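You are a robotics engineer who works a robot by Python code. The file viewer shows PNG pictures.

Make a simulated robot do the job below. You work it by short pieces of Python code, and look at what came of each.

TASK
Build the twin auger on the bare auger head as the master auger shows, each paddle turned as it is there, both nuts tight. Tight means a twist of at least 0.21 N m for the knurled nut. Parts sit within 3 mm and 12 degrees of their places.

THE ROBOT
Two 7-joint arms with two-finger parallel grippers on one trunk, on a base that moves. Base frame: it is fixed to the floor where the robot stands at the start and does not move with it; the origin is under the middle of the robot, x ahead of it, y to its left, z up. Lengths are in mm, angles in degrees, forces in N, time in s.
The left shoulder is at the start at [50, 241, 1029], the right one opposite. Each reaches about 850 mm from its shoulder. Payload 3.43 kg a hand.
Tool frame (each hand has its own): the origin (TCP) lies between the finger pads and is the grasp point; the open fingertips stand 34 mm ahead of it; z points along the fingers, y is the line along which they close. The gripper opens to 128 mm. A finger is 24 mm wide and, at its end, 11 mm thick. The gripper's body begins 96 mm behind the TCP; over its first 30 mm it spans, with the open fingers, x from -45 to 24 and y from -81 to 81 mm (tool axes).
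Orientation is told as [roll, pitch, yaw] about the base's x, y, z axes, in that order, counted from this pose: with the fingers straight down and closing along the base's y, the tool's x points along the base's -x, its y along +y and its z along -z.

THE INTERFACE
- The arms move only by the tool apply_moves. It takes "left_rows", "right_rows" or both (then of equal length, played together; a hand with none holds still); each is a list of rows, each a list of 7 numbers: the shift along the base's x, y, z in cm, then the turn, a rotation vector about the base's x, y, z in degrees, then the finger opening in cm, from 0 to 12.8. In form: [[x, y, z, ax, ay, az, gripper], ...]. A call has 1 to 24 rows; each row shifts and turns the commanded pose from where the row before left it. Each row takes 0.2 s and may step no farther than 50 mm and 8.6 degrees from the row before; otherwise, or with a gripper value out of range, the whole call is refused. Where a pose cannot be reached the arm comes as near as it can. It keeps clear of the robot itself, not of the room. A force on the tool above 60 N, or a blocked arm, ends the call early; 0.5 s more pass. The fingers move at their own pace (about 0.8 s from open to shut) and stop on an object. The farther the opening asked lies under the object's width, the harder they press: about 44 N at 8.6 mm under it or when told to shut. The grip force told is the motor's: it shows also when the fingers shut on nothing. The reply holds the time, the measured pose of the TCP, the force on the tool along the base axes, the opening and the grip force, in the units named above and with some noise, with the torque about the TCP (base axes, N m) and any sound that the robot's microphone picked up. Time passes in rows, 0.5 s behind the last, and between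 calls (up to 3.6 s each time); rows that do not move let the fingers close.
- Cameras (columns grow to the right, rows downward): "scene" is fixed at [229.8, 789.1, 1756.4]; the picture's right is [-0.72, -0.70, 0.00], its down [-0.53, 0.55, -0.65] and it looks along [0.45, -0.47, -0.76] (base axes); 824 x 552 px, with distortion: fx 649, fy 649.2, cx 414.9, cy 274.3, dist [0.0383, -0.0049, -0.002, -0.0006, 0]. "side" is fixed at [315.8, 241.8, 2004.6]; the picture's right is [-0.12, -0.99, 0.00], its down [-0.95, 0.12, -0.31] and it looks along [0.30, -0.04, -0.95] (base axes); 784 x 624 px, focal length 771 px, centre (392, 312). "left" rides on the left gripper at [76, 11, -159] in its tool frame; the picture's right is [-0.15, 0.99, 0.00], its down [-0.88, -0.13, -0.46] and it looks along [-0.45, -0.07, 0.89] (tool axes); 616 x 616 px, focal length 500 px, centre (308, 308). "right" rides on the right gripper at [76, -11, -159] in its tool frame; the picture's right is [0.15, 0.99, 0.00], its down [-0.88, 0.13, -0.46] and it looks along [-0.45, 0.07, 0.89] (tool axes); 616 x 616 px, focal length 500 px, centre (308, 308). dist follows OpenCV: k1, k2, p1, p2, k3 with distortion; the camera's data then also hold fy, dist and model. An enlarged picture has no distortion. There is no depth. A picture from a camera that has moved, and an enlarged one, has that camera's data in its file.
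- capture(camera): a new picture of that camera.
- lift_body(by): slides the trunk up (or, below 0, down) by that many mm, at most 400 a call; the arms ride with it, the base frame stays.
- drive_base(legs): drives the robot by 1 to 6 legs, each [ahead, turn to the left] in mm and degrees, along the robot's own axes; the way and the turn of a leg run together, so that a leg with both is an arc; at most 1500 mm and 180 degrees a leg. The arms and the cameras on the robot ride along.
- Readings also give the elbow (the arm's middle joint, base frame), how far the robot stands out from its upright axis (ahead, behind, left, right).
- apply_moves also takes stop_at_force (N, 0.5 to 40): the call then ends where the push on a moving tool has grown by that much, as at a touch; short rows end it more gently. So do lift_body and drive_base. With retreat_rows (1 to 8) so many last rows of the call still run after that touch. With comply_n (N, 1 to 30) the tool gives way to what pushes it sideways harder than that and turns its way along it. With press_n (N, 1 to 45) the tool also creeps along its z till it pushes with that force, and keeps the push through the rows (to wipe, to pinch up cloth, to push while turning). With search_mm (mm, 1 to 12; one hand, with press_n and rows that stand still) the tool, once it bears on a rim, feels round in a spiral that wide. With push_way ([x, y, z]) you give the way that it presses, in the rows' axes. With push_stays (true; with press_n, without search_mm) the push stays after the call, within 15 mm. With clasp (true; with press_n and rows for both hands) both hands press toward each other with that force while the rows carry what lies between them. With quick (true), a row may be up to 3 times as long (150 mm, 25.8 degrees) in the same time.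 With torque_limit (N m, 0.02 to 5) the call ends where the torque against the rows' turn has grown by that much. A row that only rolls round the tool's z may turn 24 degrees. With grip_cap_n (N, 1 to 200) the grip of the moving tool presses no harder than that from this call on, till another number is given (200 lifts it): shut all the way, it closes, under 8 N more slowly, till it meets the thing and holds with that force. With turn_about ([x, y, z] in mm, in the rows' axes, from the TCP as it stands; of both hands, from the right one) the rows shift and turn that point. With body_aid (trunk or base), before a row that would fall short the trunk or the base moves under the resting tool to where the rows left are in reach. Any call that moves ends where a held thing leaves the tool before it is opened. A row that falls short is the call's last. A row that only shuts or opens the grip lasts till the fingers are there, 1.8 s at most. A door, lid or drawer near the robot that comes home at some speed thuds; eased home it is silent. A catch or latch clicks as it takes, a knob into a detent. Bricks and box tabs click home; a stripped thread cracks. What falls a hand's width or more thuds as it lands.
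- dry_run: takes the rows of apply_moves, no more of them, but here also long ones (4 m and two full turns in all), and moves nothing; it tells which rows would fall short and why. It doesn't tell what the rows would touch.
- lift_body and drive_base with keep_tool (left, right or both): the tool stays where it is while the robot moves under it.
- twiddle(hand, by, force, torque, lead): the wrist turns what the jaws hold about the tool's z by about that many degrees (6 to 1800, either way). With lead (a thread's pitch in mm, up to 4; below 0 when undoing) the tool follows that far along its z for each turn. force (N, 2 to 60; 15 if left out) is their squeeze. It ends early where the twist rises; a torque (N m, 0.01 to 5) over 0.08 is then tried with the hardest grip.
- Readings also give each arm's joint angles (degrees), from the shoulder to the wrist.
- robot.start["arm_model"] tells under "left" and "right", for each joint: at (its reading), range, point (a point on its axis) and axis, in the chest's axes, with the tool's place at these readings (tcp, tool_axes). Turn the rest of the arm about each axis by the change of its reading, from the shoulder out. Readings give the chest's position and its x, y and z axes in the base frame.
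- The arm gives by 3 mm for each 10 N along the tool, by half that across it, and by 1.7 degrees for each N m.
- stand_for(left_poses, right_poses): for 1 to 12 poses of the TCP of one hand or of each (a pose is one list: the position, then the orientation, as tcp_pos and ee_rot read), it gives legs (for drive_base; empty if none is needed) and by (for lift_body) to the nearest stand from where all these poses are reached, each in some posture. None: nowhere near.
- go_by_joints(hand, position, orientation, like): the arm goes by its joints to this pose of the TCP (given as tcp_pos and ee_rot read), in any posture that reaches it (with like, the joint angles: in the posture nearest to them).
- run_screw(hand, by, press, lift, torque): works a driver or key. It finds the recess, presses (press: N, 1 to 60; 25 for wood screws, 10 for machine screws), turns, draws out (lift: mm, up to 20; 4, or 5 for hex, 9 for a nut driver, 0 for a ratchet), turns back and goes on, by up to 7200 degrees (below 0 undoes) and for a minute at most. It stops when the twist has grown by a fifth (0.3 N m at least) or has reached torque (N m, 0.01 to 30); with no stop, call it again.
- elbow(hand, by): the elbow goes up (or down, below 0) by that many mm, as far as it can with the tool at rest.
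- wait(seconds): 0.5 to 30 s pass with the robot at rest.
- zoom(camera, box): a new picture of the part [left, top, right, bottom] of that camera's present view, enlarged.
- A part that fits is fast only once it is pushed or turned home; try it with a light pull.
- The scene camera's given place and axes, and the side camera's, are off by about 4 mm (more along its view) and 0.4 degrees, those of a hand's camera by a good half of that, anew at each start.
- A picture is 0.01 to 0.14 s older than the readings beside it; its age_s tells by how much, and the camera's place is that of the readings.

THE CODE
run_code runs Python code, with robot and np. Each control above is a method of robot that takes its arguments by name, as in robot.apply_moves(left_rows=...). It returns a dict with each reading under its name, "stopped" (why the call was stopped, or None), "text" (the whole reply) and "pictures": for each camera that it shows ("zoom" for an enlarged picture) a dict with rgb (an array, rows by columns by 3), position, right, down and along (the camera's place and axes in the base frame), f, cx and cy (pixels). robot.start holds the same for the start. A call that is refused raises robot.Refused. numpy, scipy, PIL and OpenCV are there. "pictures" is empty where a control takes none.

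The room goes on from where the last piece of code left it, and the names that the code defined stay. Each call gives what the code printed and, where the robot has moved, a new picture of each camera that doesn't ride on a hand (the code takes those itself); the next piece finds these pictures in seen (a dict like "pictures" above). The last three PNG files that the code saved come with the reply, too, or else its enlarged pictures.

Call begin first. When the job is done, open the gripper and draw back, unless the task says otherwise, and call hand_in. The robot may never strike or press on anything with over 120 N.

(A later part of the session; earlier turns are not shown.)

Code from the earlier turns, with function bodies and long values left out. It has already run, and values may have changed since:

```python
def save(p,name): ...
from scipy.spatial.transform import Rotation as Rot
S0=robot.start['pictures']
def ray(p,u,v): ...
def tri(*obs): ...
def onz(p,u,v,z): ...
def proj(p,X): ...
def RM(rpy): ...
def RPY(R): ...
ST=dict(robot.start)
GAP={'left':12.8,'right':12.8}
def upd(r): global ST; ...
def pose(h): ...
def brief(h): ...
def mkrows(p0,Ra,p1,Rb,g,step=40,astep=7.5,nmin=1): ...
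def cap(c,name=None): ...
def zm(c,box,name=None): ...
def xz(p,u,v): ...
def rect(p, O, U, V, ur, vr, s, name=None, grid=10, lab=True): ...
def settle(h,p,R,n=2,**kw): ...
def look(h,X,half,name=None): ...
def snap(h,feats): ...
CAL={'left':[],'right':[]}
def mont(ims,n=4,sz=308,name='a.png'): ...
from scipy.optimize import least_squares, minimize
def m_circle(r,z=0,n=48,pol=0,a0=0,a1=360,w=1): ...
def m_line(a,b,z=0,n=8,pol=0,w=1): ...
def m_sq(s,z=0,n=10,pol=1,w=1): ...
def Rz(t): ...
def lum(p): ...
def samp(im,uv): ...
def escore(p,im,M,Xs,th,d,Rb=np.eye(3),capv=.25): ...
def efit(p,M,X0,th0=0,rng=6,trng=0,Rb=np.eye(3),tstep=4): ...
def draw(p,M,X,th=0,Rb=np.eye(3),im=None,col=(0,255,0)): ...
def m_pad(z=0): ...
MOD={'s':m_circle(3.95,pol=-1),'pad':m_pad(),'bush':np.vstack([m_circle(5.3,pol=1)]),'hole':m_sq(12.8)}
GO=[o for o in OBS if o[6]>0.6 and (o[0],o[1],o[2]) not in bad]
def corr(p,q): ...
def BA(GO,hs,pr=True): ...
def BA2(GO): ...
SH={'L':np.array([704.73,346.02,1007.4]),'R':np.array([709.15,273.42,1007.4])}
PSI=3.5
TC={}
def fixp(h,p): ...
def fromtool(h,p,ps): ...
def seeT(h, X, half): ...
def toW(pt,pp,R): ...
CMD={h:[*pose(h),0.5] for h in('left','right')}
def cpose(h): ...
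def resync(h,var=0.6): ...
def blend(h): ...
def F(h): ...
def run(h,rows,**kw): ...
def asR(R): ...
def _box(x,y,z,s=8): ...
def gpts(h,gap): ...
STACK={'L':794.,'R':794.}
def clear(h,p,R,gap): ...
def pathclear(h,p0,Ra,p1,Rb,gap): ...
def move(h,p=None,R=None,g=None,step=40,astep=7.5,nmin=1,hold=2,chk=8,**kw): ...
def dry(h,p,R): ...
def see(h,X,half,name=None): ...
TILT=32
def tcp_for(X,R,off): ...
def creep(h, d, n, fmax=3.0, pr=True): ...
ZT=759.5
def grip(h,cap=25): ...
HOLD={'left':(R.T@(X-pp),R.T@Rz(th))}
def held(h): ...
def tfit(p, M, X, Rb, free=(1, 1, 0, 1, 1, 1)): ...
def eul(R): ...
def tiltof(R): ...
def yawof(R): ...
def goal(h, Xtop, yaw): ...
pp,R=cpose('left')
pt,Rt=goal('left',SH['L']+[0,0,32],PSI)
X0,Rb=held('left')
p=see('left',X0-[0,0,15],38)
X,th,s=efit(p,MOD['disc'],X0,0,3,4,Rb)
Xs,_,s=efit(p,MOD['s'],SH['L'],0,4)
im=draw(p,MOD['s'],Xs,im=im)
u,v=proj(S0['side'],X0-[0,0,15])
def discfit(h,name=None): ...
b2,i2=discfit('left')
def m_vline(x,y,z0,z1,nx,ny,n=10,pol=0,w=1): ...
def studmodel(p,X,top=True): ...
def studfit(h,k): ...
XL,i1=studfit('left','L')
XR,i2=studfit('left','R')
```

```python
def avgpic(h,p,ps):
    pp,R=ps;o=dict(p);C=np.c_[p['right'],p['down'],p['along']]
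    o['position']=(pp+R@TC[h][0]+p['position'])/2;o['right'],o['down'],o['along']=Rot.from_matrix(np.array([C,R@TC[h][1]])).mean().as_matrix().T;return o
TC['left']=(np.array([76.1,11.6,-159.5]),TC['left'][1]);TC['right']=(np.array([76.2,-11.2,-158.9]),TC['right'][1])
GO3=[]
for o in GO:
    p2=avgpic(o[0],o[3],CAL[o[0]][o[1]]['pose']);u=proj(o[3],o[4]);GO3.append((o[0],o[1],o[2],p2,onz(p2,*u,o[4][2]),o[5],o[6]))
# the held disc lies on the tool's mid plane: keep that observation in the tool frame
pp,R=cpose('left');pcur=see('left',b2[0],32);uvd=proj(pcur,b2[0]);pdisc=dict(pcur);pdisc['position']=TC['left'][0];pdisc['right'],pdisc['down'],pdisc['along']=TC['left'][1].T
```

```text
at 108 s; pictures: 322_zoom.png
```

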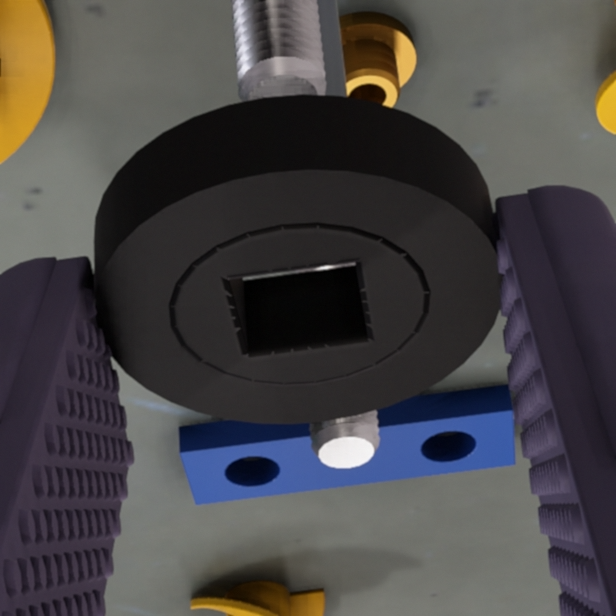

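```python
bq,_=discfit('left');pcur=see('left',held('left')[0]-[0,0,8],32);uvd=proj(pcur,bq[0]);pdisc=dict(pcur);pdisc['position']=TC['left'][0];pdisc['right'],pdisc['down'],pdisc['along']=TC['left'][1].T
def BA3(GO):
    hs=['left','right'];ks=sorted({o[2] for o in GO});vs=sorted({(o[0],o[1]) for o in GO})
    n=12;m=n+3*len(ks)
    x0=np.r_[np.zeros(12),np.concatenate([np.mean([o[4] for o in GO if o[2]==k],0) for k in ks]),np.zeros(6*len(vs))]
    uv=[proj(o[3],o[4]) for o in GO]
    def res(x):
        R=[]
        for o,u in zip(GO,uv):
            j=hs.index(o[0]);p=corr(o[3],x[6*j:6*j+6]+x[m+6*vs.index((o[0],o[1])):][:6]);X=x[n+3*ks.index(o[2]):][:3]
            R.append((proj(p,X)-u)*((X-p['position'])@p['along'])/p['f'])
        return np.array(R)
    def ex(x):
        g=lambda k:x[n+3*ks.index(k):][:3]
        return [(g('pad1')[2]-771.5)/.5,(g('pad2')[2]-771.5)/.5,(g('sL')[2]-g('sR')[2])/.05,onz(corr(pdisc,x[:6]),*uvd,28)[1]/.15]
    f=lambda x:np.r_[res(x).ravel()/.05,x[:n]/np.tile([1.5,1.5,1.5,.15,.15,.15],2),x[m:]/np.tile([.5,.5,.5,.05,.05,.05],len(vs)),ex(x)]
    s=least_squares(f,x0);R=res(s.x);sd=np.sqrt(np.diag(np.linalg.inv(s.jac.T@s.jac)))
    print('mount',s.x[:n],'sd',sd[:n],'rms',R.std(),'chi2',2*s.cost,len(s.fun)-len(s.x))
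    for i,k in enumerate(ks):print(' ',k,s.x[n+3*i:][:3],sd[n+3*i:][:3])
    return s.x,ks
xb,ks=BA3(GO3);FX={k:xb[12+3*i:][:3] for i,k in enumerate(ks)}
print(np.linalg.norm(FX['sL']-FX['sR']),np.degrees(np.arctan2(*(np.array([-1,1])*(FX['sL']-FX['sR'])[:2]))))
```

```text
disc [ 703.66  346.13 1039.31] tilt [-0.49 -0.5 ] yaw 3.385359926086695 0.510041332714717
mount [-0.56  1.82 -0.38  0.19 -0.15 -0.1   0.21 -0.66  1.03  0.11  0.13 -0.23] sd [0.17 0.37 0.76 0.03 0.04 0.05 0.28 0.38 0.76 0.03 0.04 0.05] rms 0.01102061152963398 chi2 64.92535652424979 107
  bush1 [880.43 416.13 777.4 ] [0.43 0.35 0.36]
  bush2 [728.3  103.05 776.46] [0.38 0.62 1.04]
  pad1 [787.62 461.8  771.39] [0.31 0.38 0.36]
  pad2 [829.82 324.33 771.32] [0.34 0.25 0.35]
  r1 [841.47 228.94 801.22] [0.39 0.3  0.41]
  sL [ 704.36  345.27 1008.26] [0.19 0.19 0.41]
  sR [ 708.79  273.29 1008.25] [0.19 0.2  0.41]
  y1 [820.95  95.16 784.35] [0.58 0.71 1.13]
  y2 [616.46 130.24 800.17] [0.35 0.7  1.38]
72.1246333976121 3.5283517630790757
at 108 s; pictures: 323_zoom.png, 324_zoom.png
```

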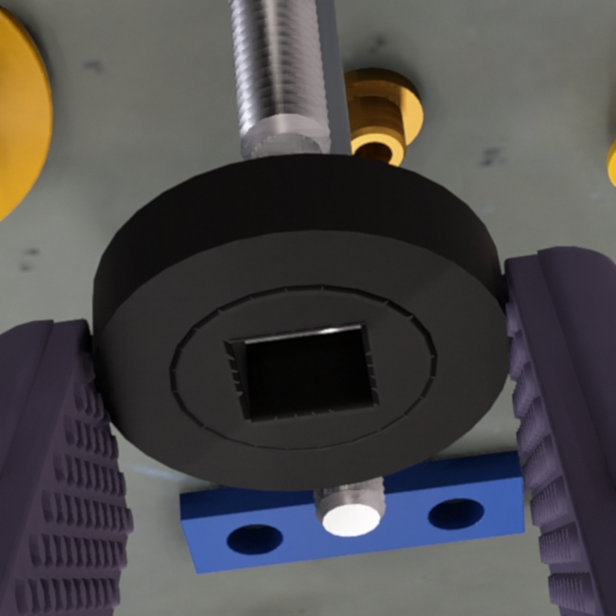

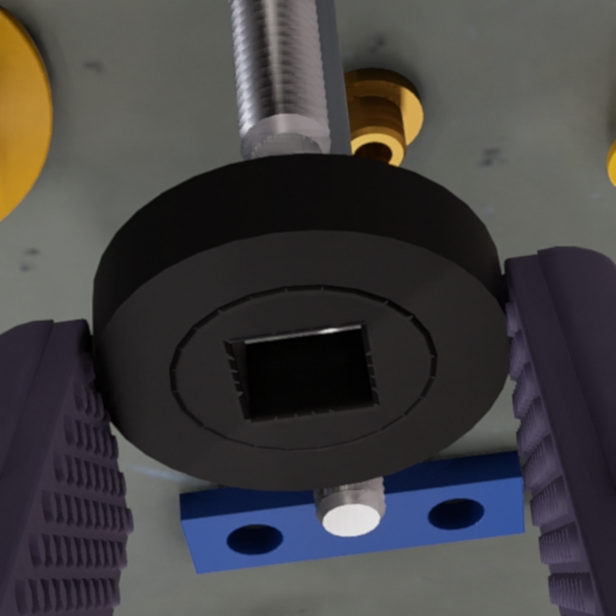

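```python
MQ={'left':xb[:6].copy(),'right':xb[6:12].copy()};SH={'L':FX['sL'].copy(),'R':FX['sR'].copy()};PSI=3.53
def blend(h):
    p,R=pose(h);c=CMD[h]
    if np.linalg.norm(p-c[0])>4.5 or Rot.from_matrix(R@c[1].T).magnitude()>np.radians(1.5):
        print('RESYNC',h,p-c[0],Rot.from_matrix(R@c[1].T).as_rotvec(degrees=True));resync(h);return
    c[2]+=0.03;K=c[2]/(c[2]+0.55);c[0]=c[0]+K*(p-c[0]);c[2]*=(1-K)
    c[1]=Rot.from_rotvec(0.8*Rot.from_matrix(R@c[1].T).as_rotvec()).as_matrix()@c[1]
def wiggle(h,n=4):
    CMD[h][2]=max(CMD[h][2],1.0);o=[]
    for i in range(n):
        d=.25*(1 if i%2==0 else -1);run(h,[[0,0,d,0,0,0,GAP[h]]]+[[0,0,0,0,0,0,GAP[h]]]*2);o.append(pose(h)[0]-cpose(h)[0])
    return np.array(o)
c0=cpose('left')[0];r=move('left',c0+[0,0,6],chk=None);print(wiggle('left',6),cpose('left')[0]-c0)
bq,i0=discfit('left');XL,i1=studfit('left','L');XR,i2=studfit('left','R')
def fixedzoom(cam,X,half):
    p=S0[cam];u,v=proj(p,X);w=half*p['f']/((np.asarray(X)-p['position'])@p['along']);w=max(w,12);a=784/624 if cam=='side' else 824/552
    return zm(cam,[u-w*a,v-w,u+w*a,v+w])
ps=fixedzoom('side',SH['R'],30);XsR,_,s=efit(ps,MOD['s'],SH['R'],0,6);print('side R',XsR-SH['R'],s);i3=draw(ps,MOD['s'],XsR)
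ps=fixedzoom('side',bq[0],35);Xd,th,s=efit(ps,MOD['disc'],bq[0],PSI,6,4);print('side disc',Xd-(XsR-SH['R']),th,s);i4=draw(ps,MOD['disc'],Xd,th)
mont([i0,i1,i2,i3,i4],3,500)
```

```text
[[-0.53  0.34  0.35]
 [ 0.98  0.2  -0.09]
 [ 0.46 -0.82 -0.4 ]
 [ 0.7  -1.11 -0.44]
 [ 1.36  0.22  0.35]
 [ 0.51  0.48 -0.73]] [ 0.75 -0.03  6.1 ]
disc [ 704.57  345.55 1045.34] tilt [-0.43 -1.07] yaw 4.171507594449722 0.5000174320468328
stud L [-0.18 -1.12  0.  ] 0.67
stud R [-0.17 -1.23  0.  ] 0.34
side R [2.2 0.8 0. ] 0.9626712865628484
side disc [ 704.73  346.71 1045.34] 6.793595000203247 0.6868028321364348
at 112 s; pictures: scene, side, a.png
```

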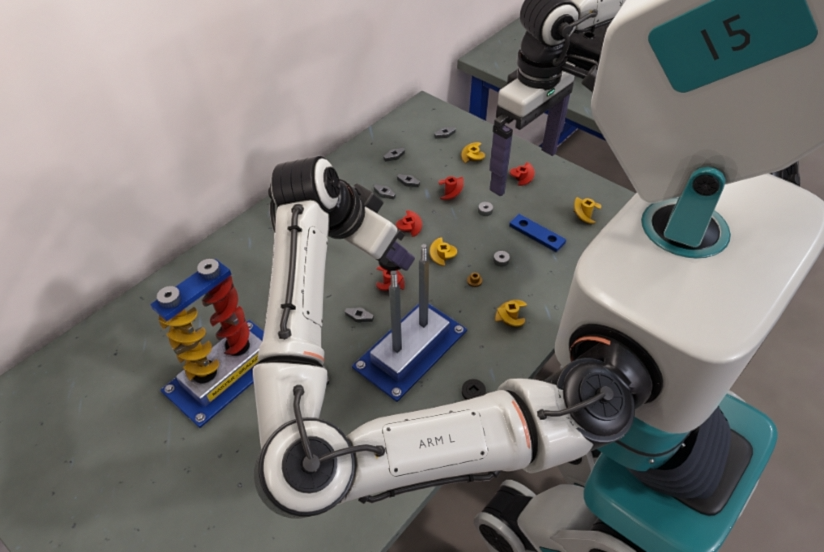

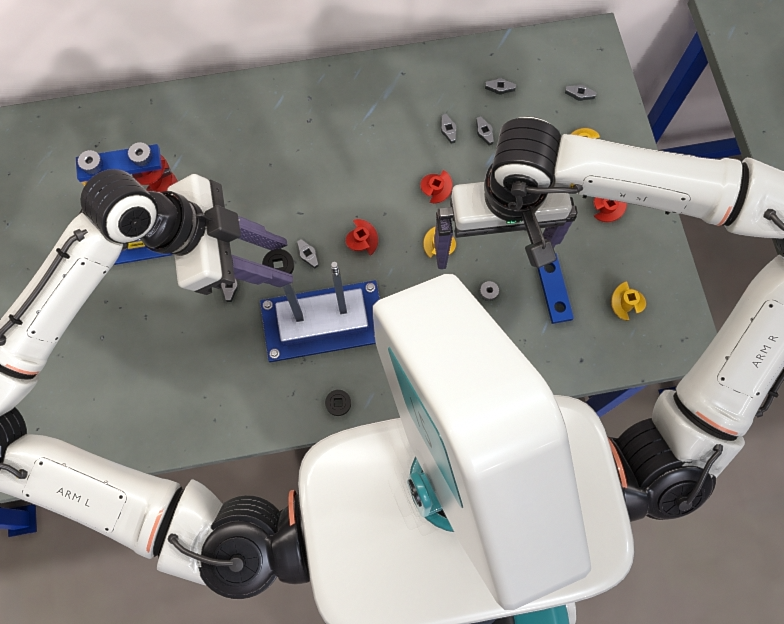

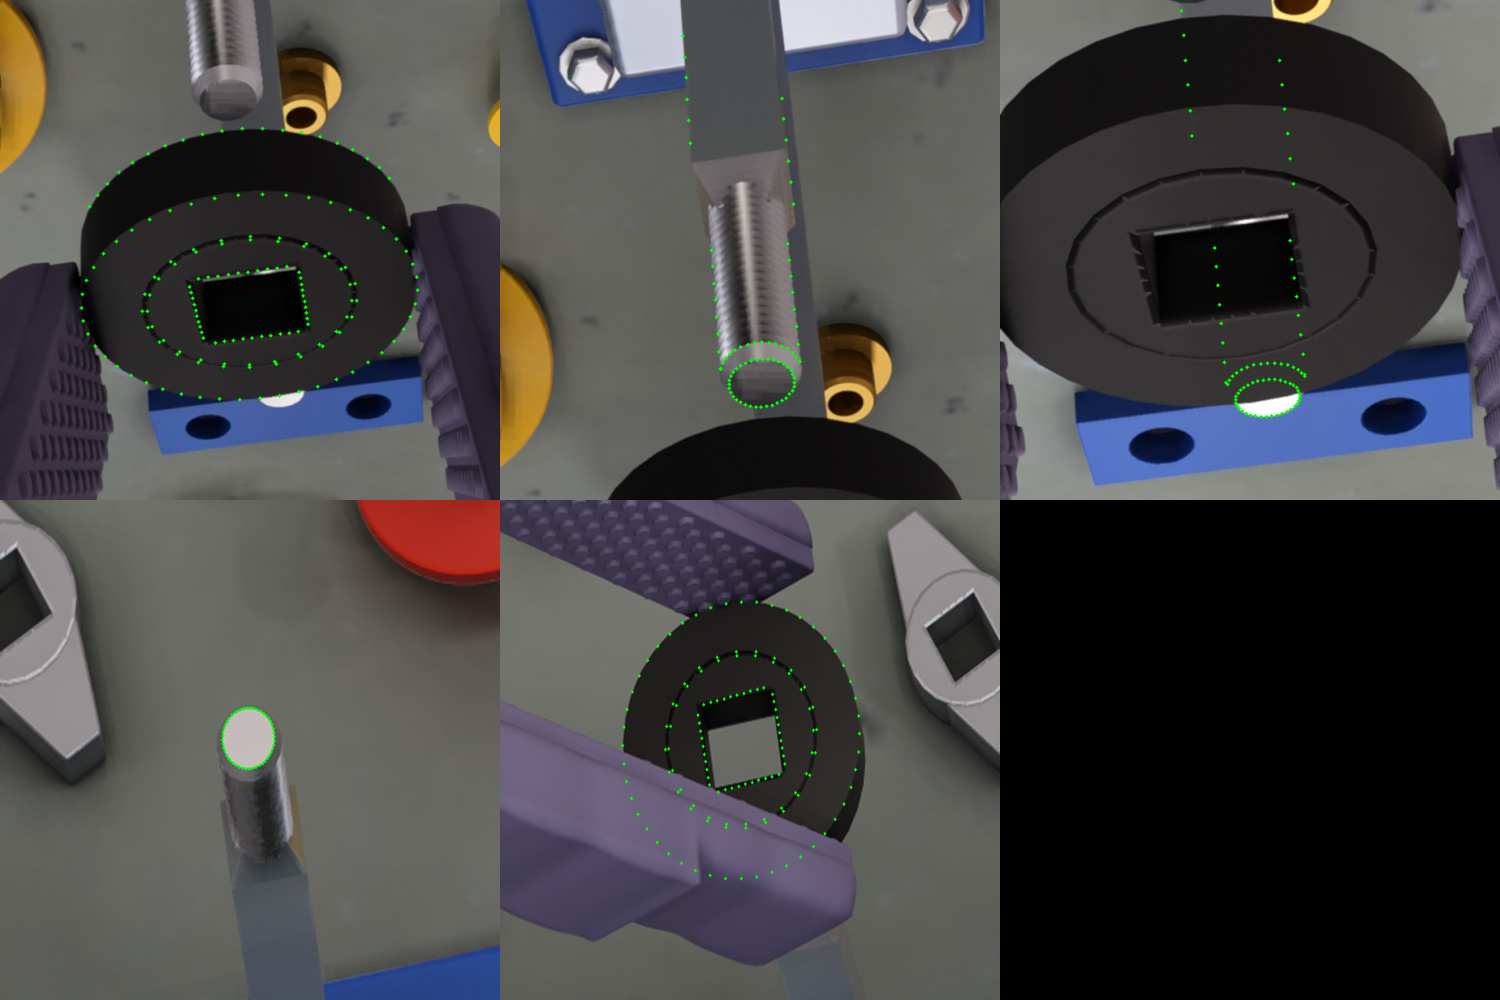

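```python
def shift(h,d,step=40,hold=2,**kw):
    return move(h,cpose(h)[0]+np.asarray(d,float),step=step,hold=hold,chk=kw.pop('chk',None),**kw)
pp,R=cpose('left');HOLD['left']=(R.T@(bq[0]-pp),R.T@Rz(PSI))
r=shift('left',[*(XL-bq[0])[:2],SH['L'][2]+10+3-bq[0][2]],step=10);print(held('left')[0],F('left'))
for dz in(4,4,8,10,5,4,4,6):
    r=shift('left',[0,0,-dz],step=2,stop_at_force=5);print('bottom below tip',round(SH['L'][2]-held('left')[0][2]+10,1),F('left'),ST['left_wrist_torque'])
    if r['stopped'] or np.linalg.norm(F('left'))>5:break
p=see('left',held('left')[0],40);mont([cap('left')['rgb'],p['rgb']],2,616)
```

```text
[ 704.11  344.41 1021.19] [ 0.6  0.1 -1.2]
bottom below tip 1.0 [ 0.4 -0.6 -1. ] [0.01, 0.01, -0.04]
bottom below tip 5.3 [-0.8  1.2 -1.1] [0.01, 0.02, -0.02]
bottom below tip 13.3 [-0.4  0.5 -0.3] [-0.03, 0.03, -0.01]
bottom below tip 23.4 [ 0.  -0.1 -0.2] [0.02, 0.0, -0.01]
bottom below tip 28.3 [ 0.6 -0.5  0.7] [-0.04, -0.02, -0.01]
bottom below tip 32.3 [ 0.5 -0.3 -0.5] [0.0, -0.02, 0.03]
bottom below tip 36.4 [ 0.5  0.2 -0.4] [-0.04, -0.03, -0.05]
bottom below tip 42.4 [-0.9  0.5 -0.7] [-0.01, 0.0, 0.01]
at 123 s; pictures: scene, side, a.png
```

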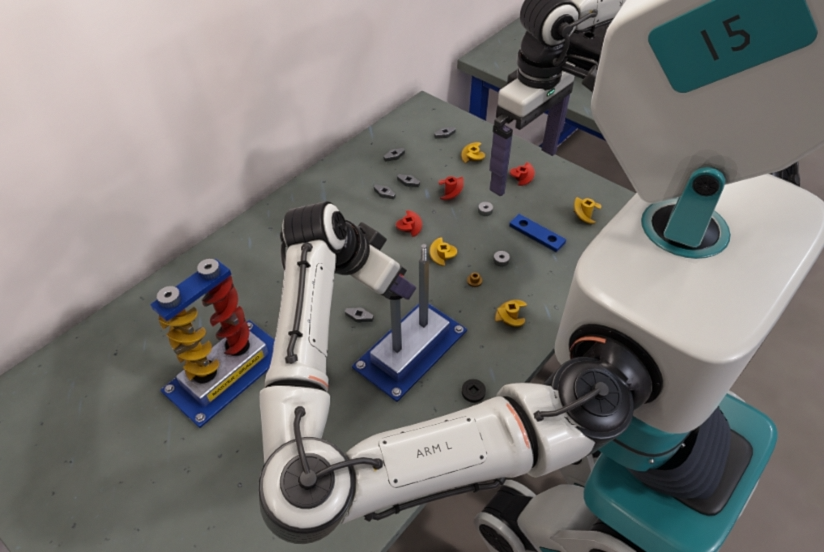

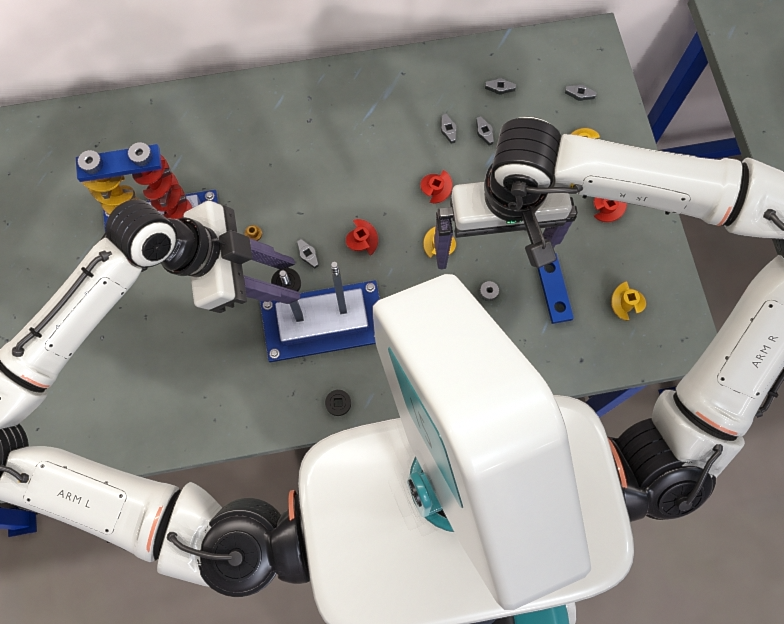

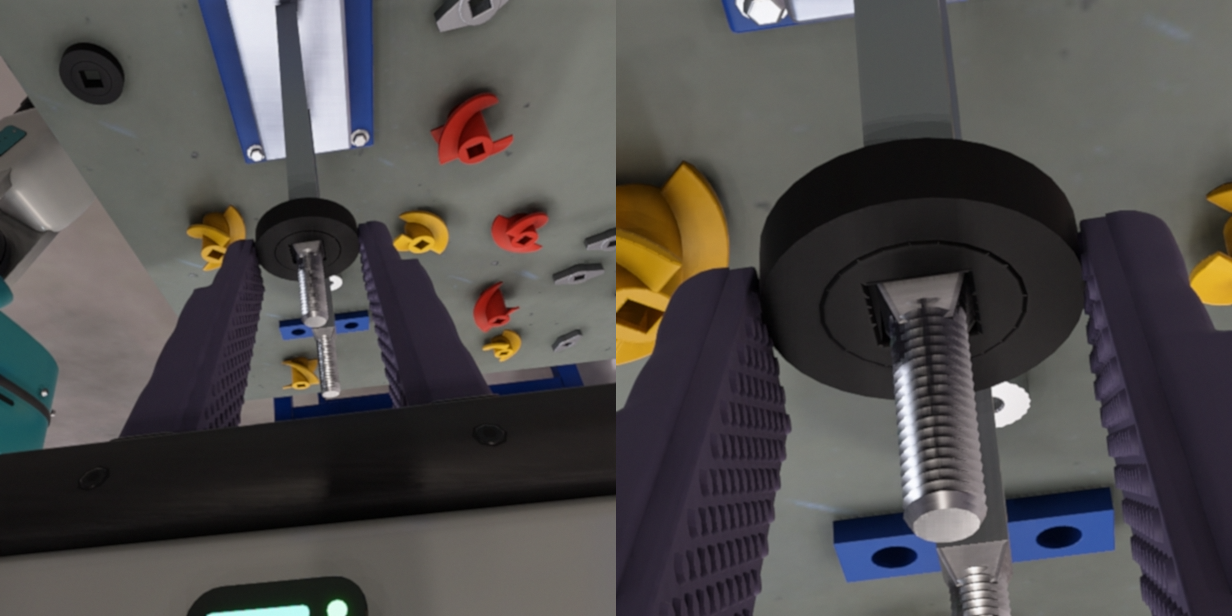

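```python
def slide(h,ztop,stage=20,step=5,fs=8):
    while held(h)[0][2]>ztop+0.4:
        dz=min(stage,held(h)[0][2]-ztop);f=F(h);lat=np.where(np.abs(f[:2])>1.3,f[:2]*0.13,0)
        pp,R=cpose(h);c=clear(h,pp-[0,0,dz],R,ST[h+'_finger_gap'])
        if c['body'][0]<3: print('body clearance',c);return False
        r=shift(h,[*lat,-dz],step=step,stop_at_force=fs);print('top z',round(held(h)[0][2],1),F(h),ST[h+'_wrist_torque'],c)
        if r['stopped']:return False
    return True
ok=slide('left',822);print(ST['left_elbow'],ST['left_joint angles'])
if ok: o=creep('left',[0,0,-1.5],12,3,False);print(held('left')[0],o[-1])
p=see('left',held('left')[0],45);mont([cap('left')['rgb'],p['rgb']],2,616)
```

```text
top z 956.0 [ 0.  -0.4 -0.5] [0.0, 0.02, 0.03] {'fing': (11.9, 'shaftL'), 'body': (75.5, 'shaftL')}
top z 936.0 [-0.2 -0.1 -0.8] [0.01, 0.05, -0.03] {'fing': (11.7, 'shaftL'), 'body': (58.4, 'shaftL')}
top z 916.1 [-0.3 -0.6 -0.5] [-0.05, 0.0, 0.03] {'fing': (11.9, 'shaftL'), 'body': (41.2, 'shaftL')}
top z 896.1 [ 0.   0.  -0.7] [0.01, 0.01, 0.0] {'fing': (11.9, 'shaftL'), 'body': (24.2, 'shaftL')}
top z 876.3 [-0.5  0.2  0.3] [0.0, 0.0, -0.01] {'fing': (11.9, 'shaftL'), 'body': (13.8, 'shaftL')}
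top z 856.1 [ 0.  -0.2  0.6] [-0.01, 0.0, 0.02] {'fing': (11.9, 'shaftL'), 'body': (13.8, 'shaftL')}
top z 836.3 [-0.2  0.6 -1.7] [0.0, 0.04, 0.03] {'fing': (12.0, 'shaftL'), 'body': (13.8, 'shaftL')}
top z 821.9 [-1.2 -0.3 -0.3] [-0.01, -0.02, 0.0] {'fing': (12.1, 'shaftL'), 'body': (13.8, 'shaftL')}
[480.9, 682.0, 1103.0] [87.8, 64.9, -99.6, 115.1, 107.4, -56.5, -47.3]
[703.78 343.76 807.15] (array([703.11, 354.83, 833.84]), array([0.2, 2. , 6.8]))
at 141 s; pictures: scene, side, a.png
```

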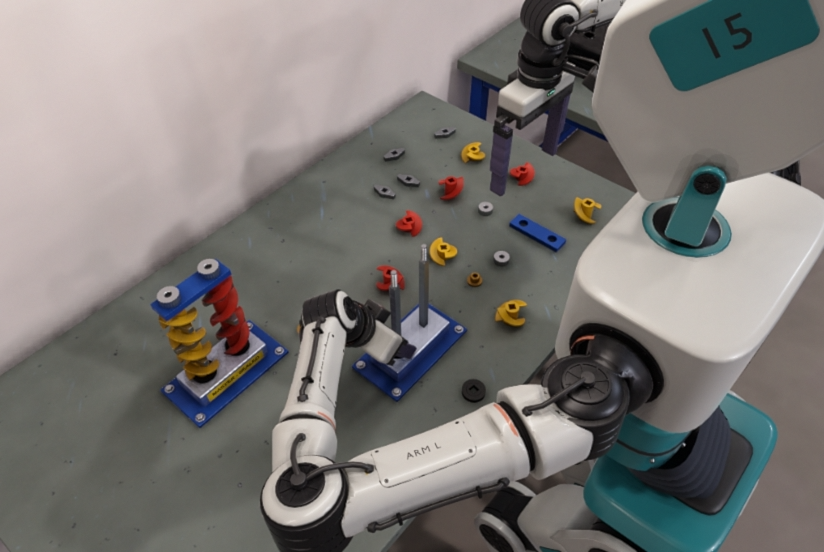

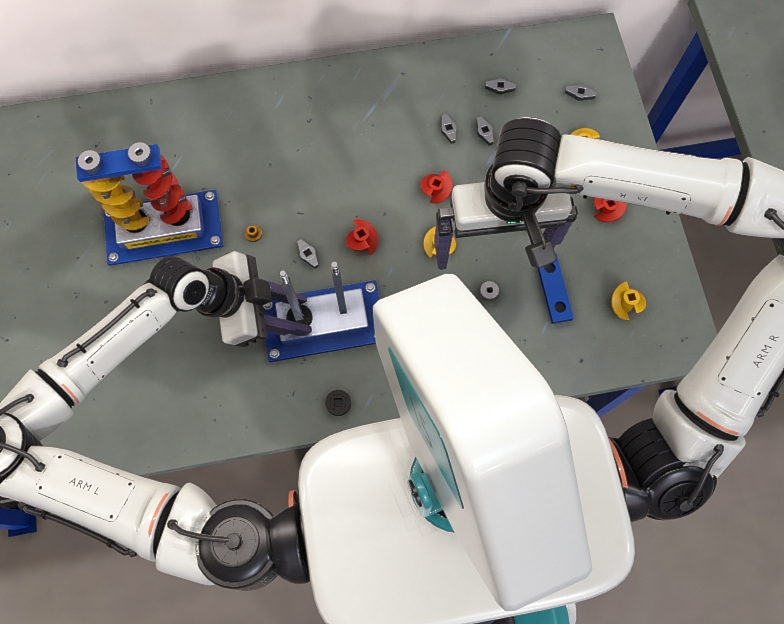

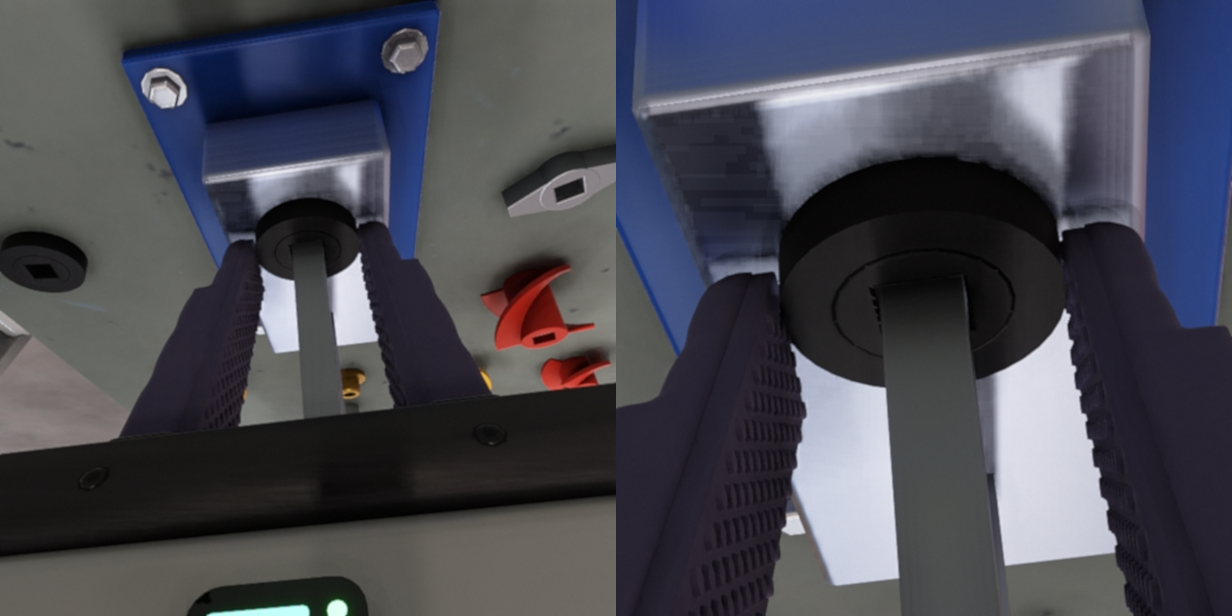

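```python
r=shift('left',[0,0,2]);r=move('left',g=5.4,hold=3,chk=None);brief('left');STACK['L']=809.
pp,R=cpose('left');r=move('left',pp-R[:,2]*70+[0,0,10],step=15,chk=None);brief('left')
p=see('left',[*SH['L'][:2],805],45,'a.png')
D2=np.array([563.6,298.2,ZT+10]);Rg=RM([0,-TILT,-94]);pg=tcp_for([*D2[:2],ZT+5],Rg,[8.1,0,31.7])
r=move('left',[640,410,900],Rg,g=6.6)
print(dry('left',pg+[0,0,40],Rg)['text']);print(dry('left',pg,Rg)['text'],clear('left',pg,Rg,66))
Ri=RM([0,-TILT,3.5]);print(robot.stand_for(left_poses=[[*tcp_for([*SH['R'][:2],z],Ri,[5,0,28]),0,-TILT,3.5] for z in (1045,950,880,809)])['text'])
```

```text
left t 143.5 p [702.4, 355.4, 835.5] r [-0.1, -31.8, -85.9] F [0.4, -0.6, 0.4] T [-0.02, 0.01, 0.02] gap 54.0 gf 0.1 stop None
left t 145.2 p [700.5, 392.7, 904.6] r [-0.1, -31.8, -86.0] F [-0.7, -0.5, -0.2] T [0.06, 0.01, -0.05] gap 54.0 gf 0.0 stop None
every row is in reach
every row is in reach {'fing': (1.0, 'table'), 'body': (48.1, 'shaftL')}
legs: []
by: 0.0
at 146 s; pictures: scene, side, a.png
```

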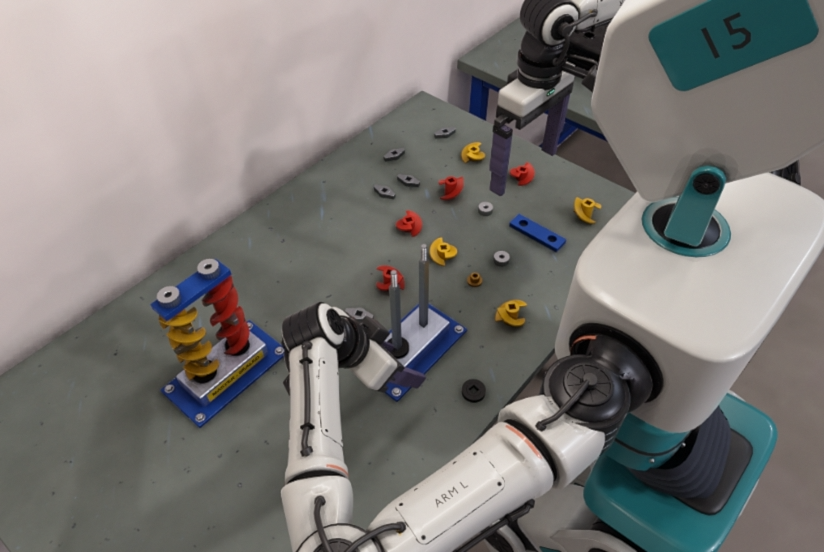

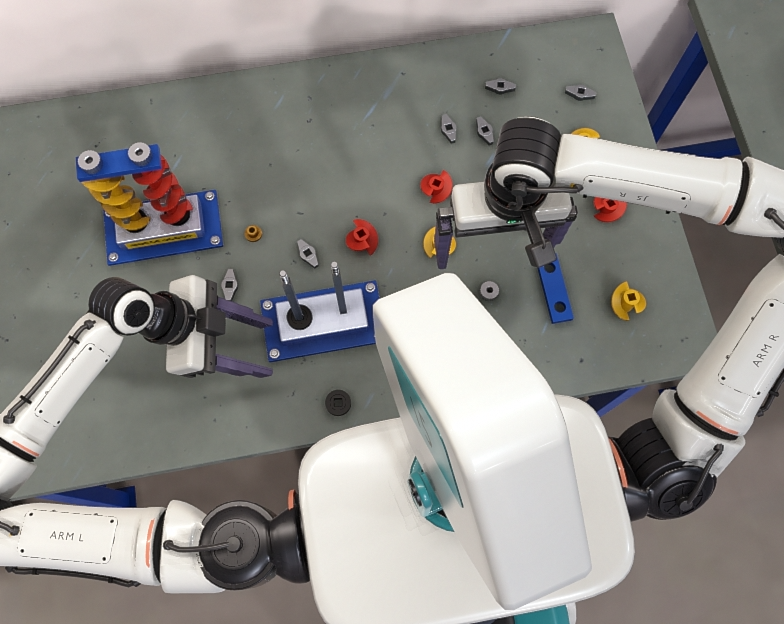

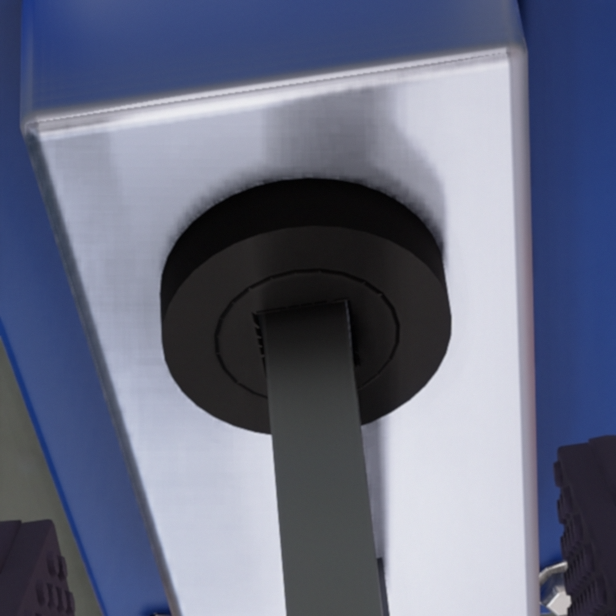

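```python
def drypath(h,poses):
    p0,Ra=cpose(h);rows=[]
    for p,R in poses:
        R=asR(R);p=np.array(p,float);rows+=mkrows(p0,Ra,p,R,GAP[h],1e4,60);p0,Ra=p,R
    return robot.dry_run(**{h+'_rows':rows})['text']
print(drypath('left',[(pg,Rg),([620,330,1070],Rg)]+[(tcp_for([*SH['R'][:2],z],Ri,[5,0,28]),Ri) for z in (1045,950,880,809)]))
def m_disc(p,X,Rb=np.eye(3)):
    dv=Rb.T@(p['position']-X);a=np.degrees(np.arctan2(dv[1],dv[0]))
    return np.vstack([MOD['disc'][:-40],m_circle(21,z=-10,pol=1,n=20,a0=a-65,a1=a+65)])
MOD['dhole']=np.vstack([m_sq(14.2,pol=1),m_circle(13.45,pol=1,n=24,w=1)])
r=move('left',pg+[0,0,40],Rg);brief('left');print(ST['left_elbow'],ST['left_joint angles'])
p=see('left',D2,32);M=m_disc(p,D2);X,_,s=efit(p,M,D2,0,5);X2,th,s2=efit(p,MOD['dhole'],X,-4,.5,8,tstep=1);print(X,s,X2,th,s2)
im=draw(p,M,X);im=draw(p,MOD['dhole'],X2,th,im=im,col=(255,0,0));mont([cap('left')['rgb'],im],2,616)
```

```text
every row is in reach
left t 147.9 p [562.9, 307.5, 835.2] r [0.0, -31.4, -94.1] F [-0.1, -1.0, 0.3] T [0.02, -0.02, 0.0] gap 66.0 gf 0.0 stop None
[447.3, 693.4, 1091.4] [85.9, 71.6, -104.6, 141.6, 91.4, -52.0, -32.9]
[564.17 297.96 769.5 ] 0.842718458573239 [564.18 297.91 769.5 ] -5.848084593859343 0.8614516179083962
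at 148 s; pictures: scene, side, a.png
```

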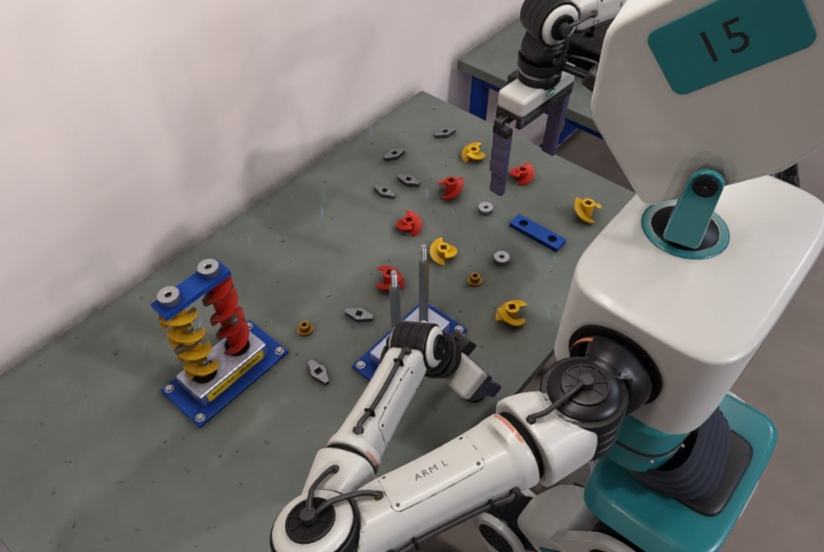

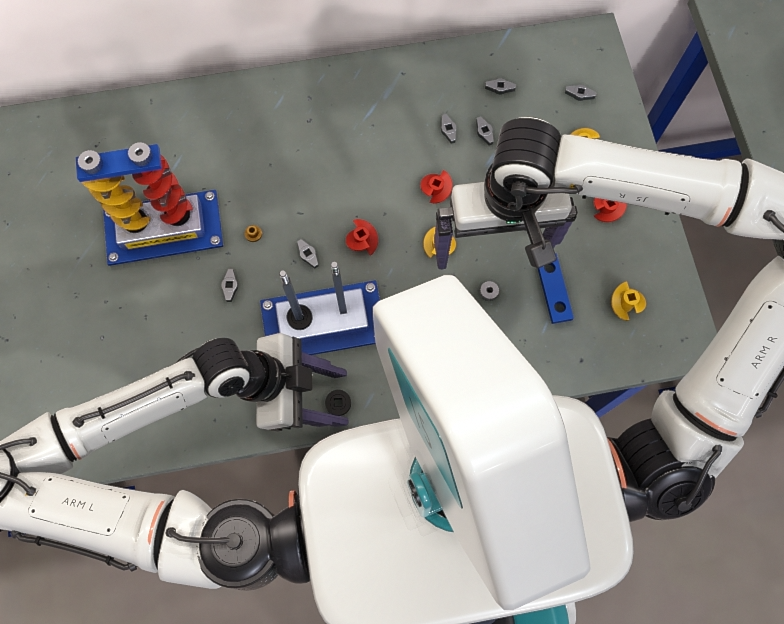

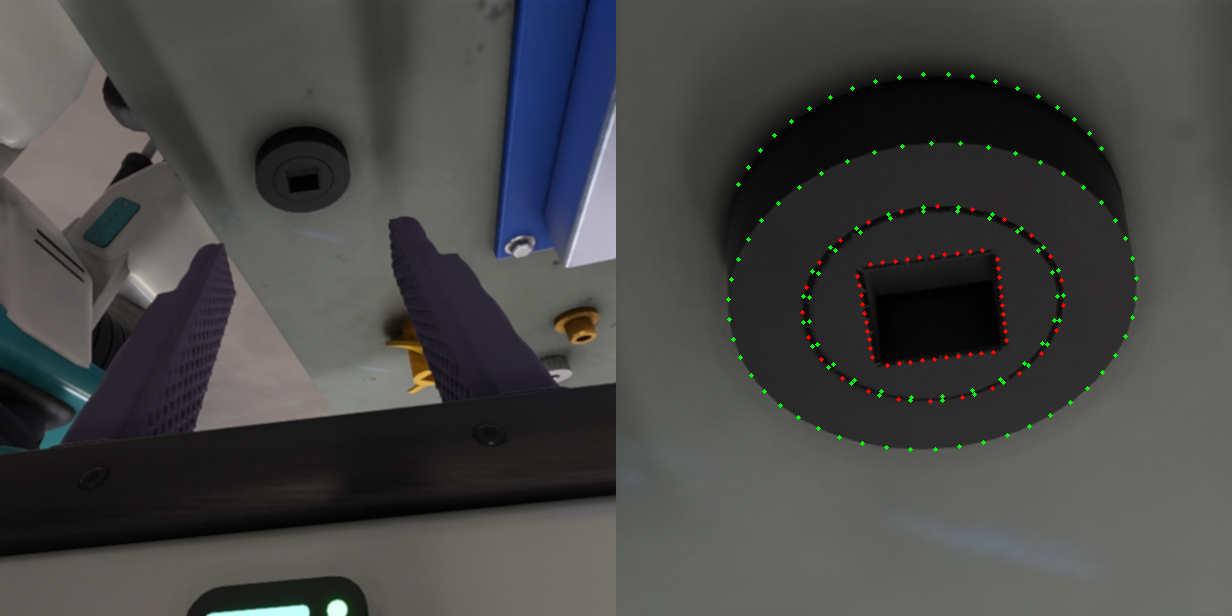

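```python
ths=[]
for h,i in(('left',2),('left',3),('left',7),('right',1),('right',5)):
    q=corr(avgpic(h,CAL[h][i]['z']['disc2'],CAL[h][i]['pose']),MQ[h]);Xq,_,s=efit(q,m_disc(q,X),X,0,3);Xq,t,s=efit(q,MOD['dhole'],Xq,-4,.5,8,tstep=1);print(Xq,t,s);ths.append(t)
thd=np.median(ths+[th]);D2=X.copy()
def touchdown(h,p,R,up=3.5,back=0.9):
    # lower to just above p, creep to the table, rise a little
    move(h,np.asarray(p)+[0,0,up],R,step=12,chk=None,stop_at_force=6)
    o=creep(h,[0,0,-1],int(up+4),2.5,False);fz=o[-1][1][2];zc=cpose(h)[0][2]+max(fz,0)*0.27
    print('touch at',round(zc,1),'expected',round(p[2],1),o[-1][1])
    shift(h,[0,0,zc+back-cpose(h)[0][2]]);return zc
pg=tcp_for([*D2[:2],ZT+5],Rg,[7.5,0,31.7]);pg[2]=794.5
zc=touchdown('left',pg,Rg)
r=grip('left',30)
p=see('left',D2,32);M=m_disc(p,D2);X,_,s=efit(p,M,[*D2[:2],ZT+10+zc-794.5],0,4);X2,th,s2=efit(p,MOD['dhole'],X,-4,.5,8,tstep=1);print(X,s,th,s2)
pp,R=cpose('left');HOLD['left']=(R.T@(X-pp),R.T@Rz(thd));print(HOLD['left'][0])
r=shift('left',[0,0,40],step=15);b,im=discfit('left');mont([cap('left')['rgb'],im],2,616);print(held('left')[0])
```

```text
[563.34 297.46 769.5 ] -6.55949198785377 0.952293895792847
[563.7  298.29 769.5 ] -5.86486218640418 0.9651360263655572
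[564.53 298.06 769.5 ] -6.1173963164348075 0.9564084398988422
[563.89 296.86 769.5 ] -5.972124940239058 0.9702825712866217
[565.04 297.08 769.5 ] -6.147179485329499 0.9668935245040463
touch at 795.8 expected 794.5 [1.1 1.8 6.4]
left t 156.6 p [566.6, 309.2, 796.6] r [-0.2, -32.2, -94.1] F [0.0, 0.0, 0.6] T [0.01, -0.02, -0.01] gap 40.9 gf 28.8 stop None
[564.07 298.22 770.8 ] 0.7757264632753671 -7.104524515705624 0.8578070322130362
[ 4.9  -0.14 27.34]
disc [564.25 298.13 810.75] tilt [-0.93 -0.4 ] yaw -3.3762379205288586 0.47910584090816316
[564.14 298.03 810.75]
at 158 s; pictures: scene, side, a.png
```

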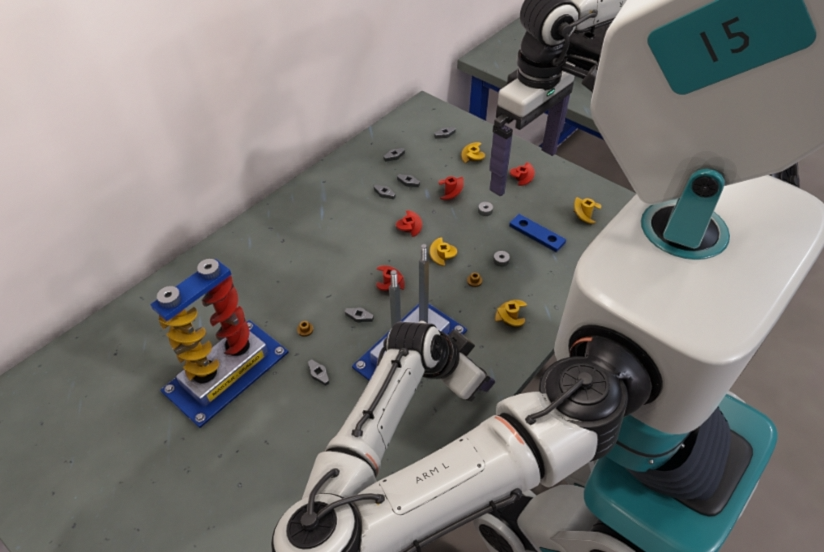

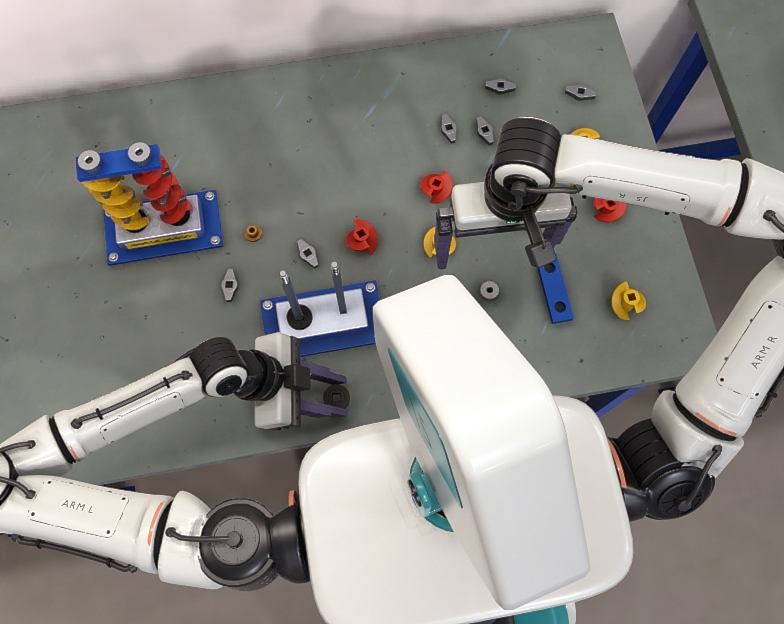

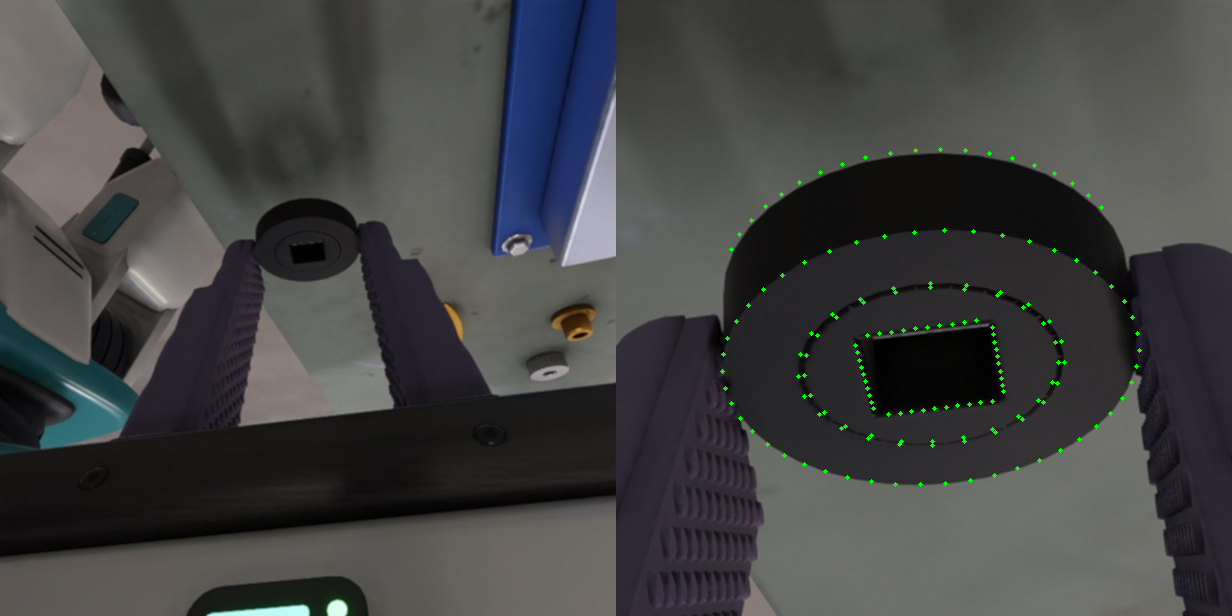

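```python
pt,Rt=goal('left',SH['R']+[0,0,42],PSI+90);print(pt,RPY(Rt))
r=move('left',[590,335,950]);r=move('left',[620,330,1080]);r=move('left',pt,Rt);r=move('left',pt,Rt);brief('left');print(ST['left_joint angles'],ST['left_elbow'])
wiggle('left',4)
X0,Rb=held('left');p=see('left',X0,32);M=m_disc(p,X0,Rb);Xd,_,s=efit(p,M,X0,0,2,0,Rb);print('disc',Xd,Xd-X0,s);i0=draw(p,M,Xd,0,Rb)
XR,i1=studfit('left','R');print('diff',Xd-XR)
XL,i2=studfit('left','L')
mont([i0,i1,i2],3,500)
```

```text
[ 698.4   272.53 1076.  ] [ -0.2  -32.2    5.48]
left t 164.3 p [697.0, 271.8, 1075.6] r [-0.3, -32.4, 5.6] F [0.8, -1.3, 0.1] T [0.03, 0.01, 0.01] gap 40.9 gf 28.9 stop None
[132.5, 31.6, -95.1, 126.0, 97.2, -86.1, 95.7] [544.3, 558.3, 1294.3]
disc [ 708.84  272.35 1050.1 ] [ 0.29 -0.04  0.  ] 0.6507933302426717
stud R [ 0.36 -1.26  0.  ] 0.74
diff [-0.31  0.32 41.84]
stud L [ 0.17 -1.1   0.  ] 0.73
at 167 s; pictures: scene, side, a.png
```

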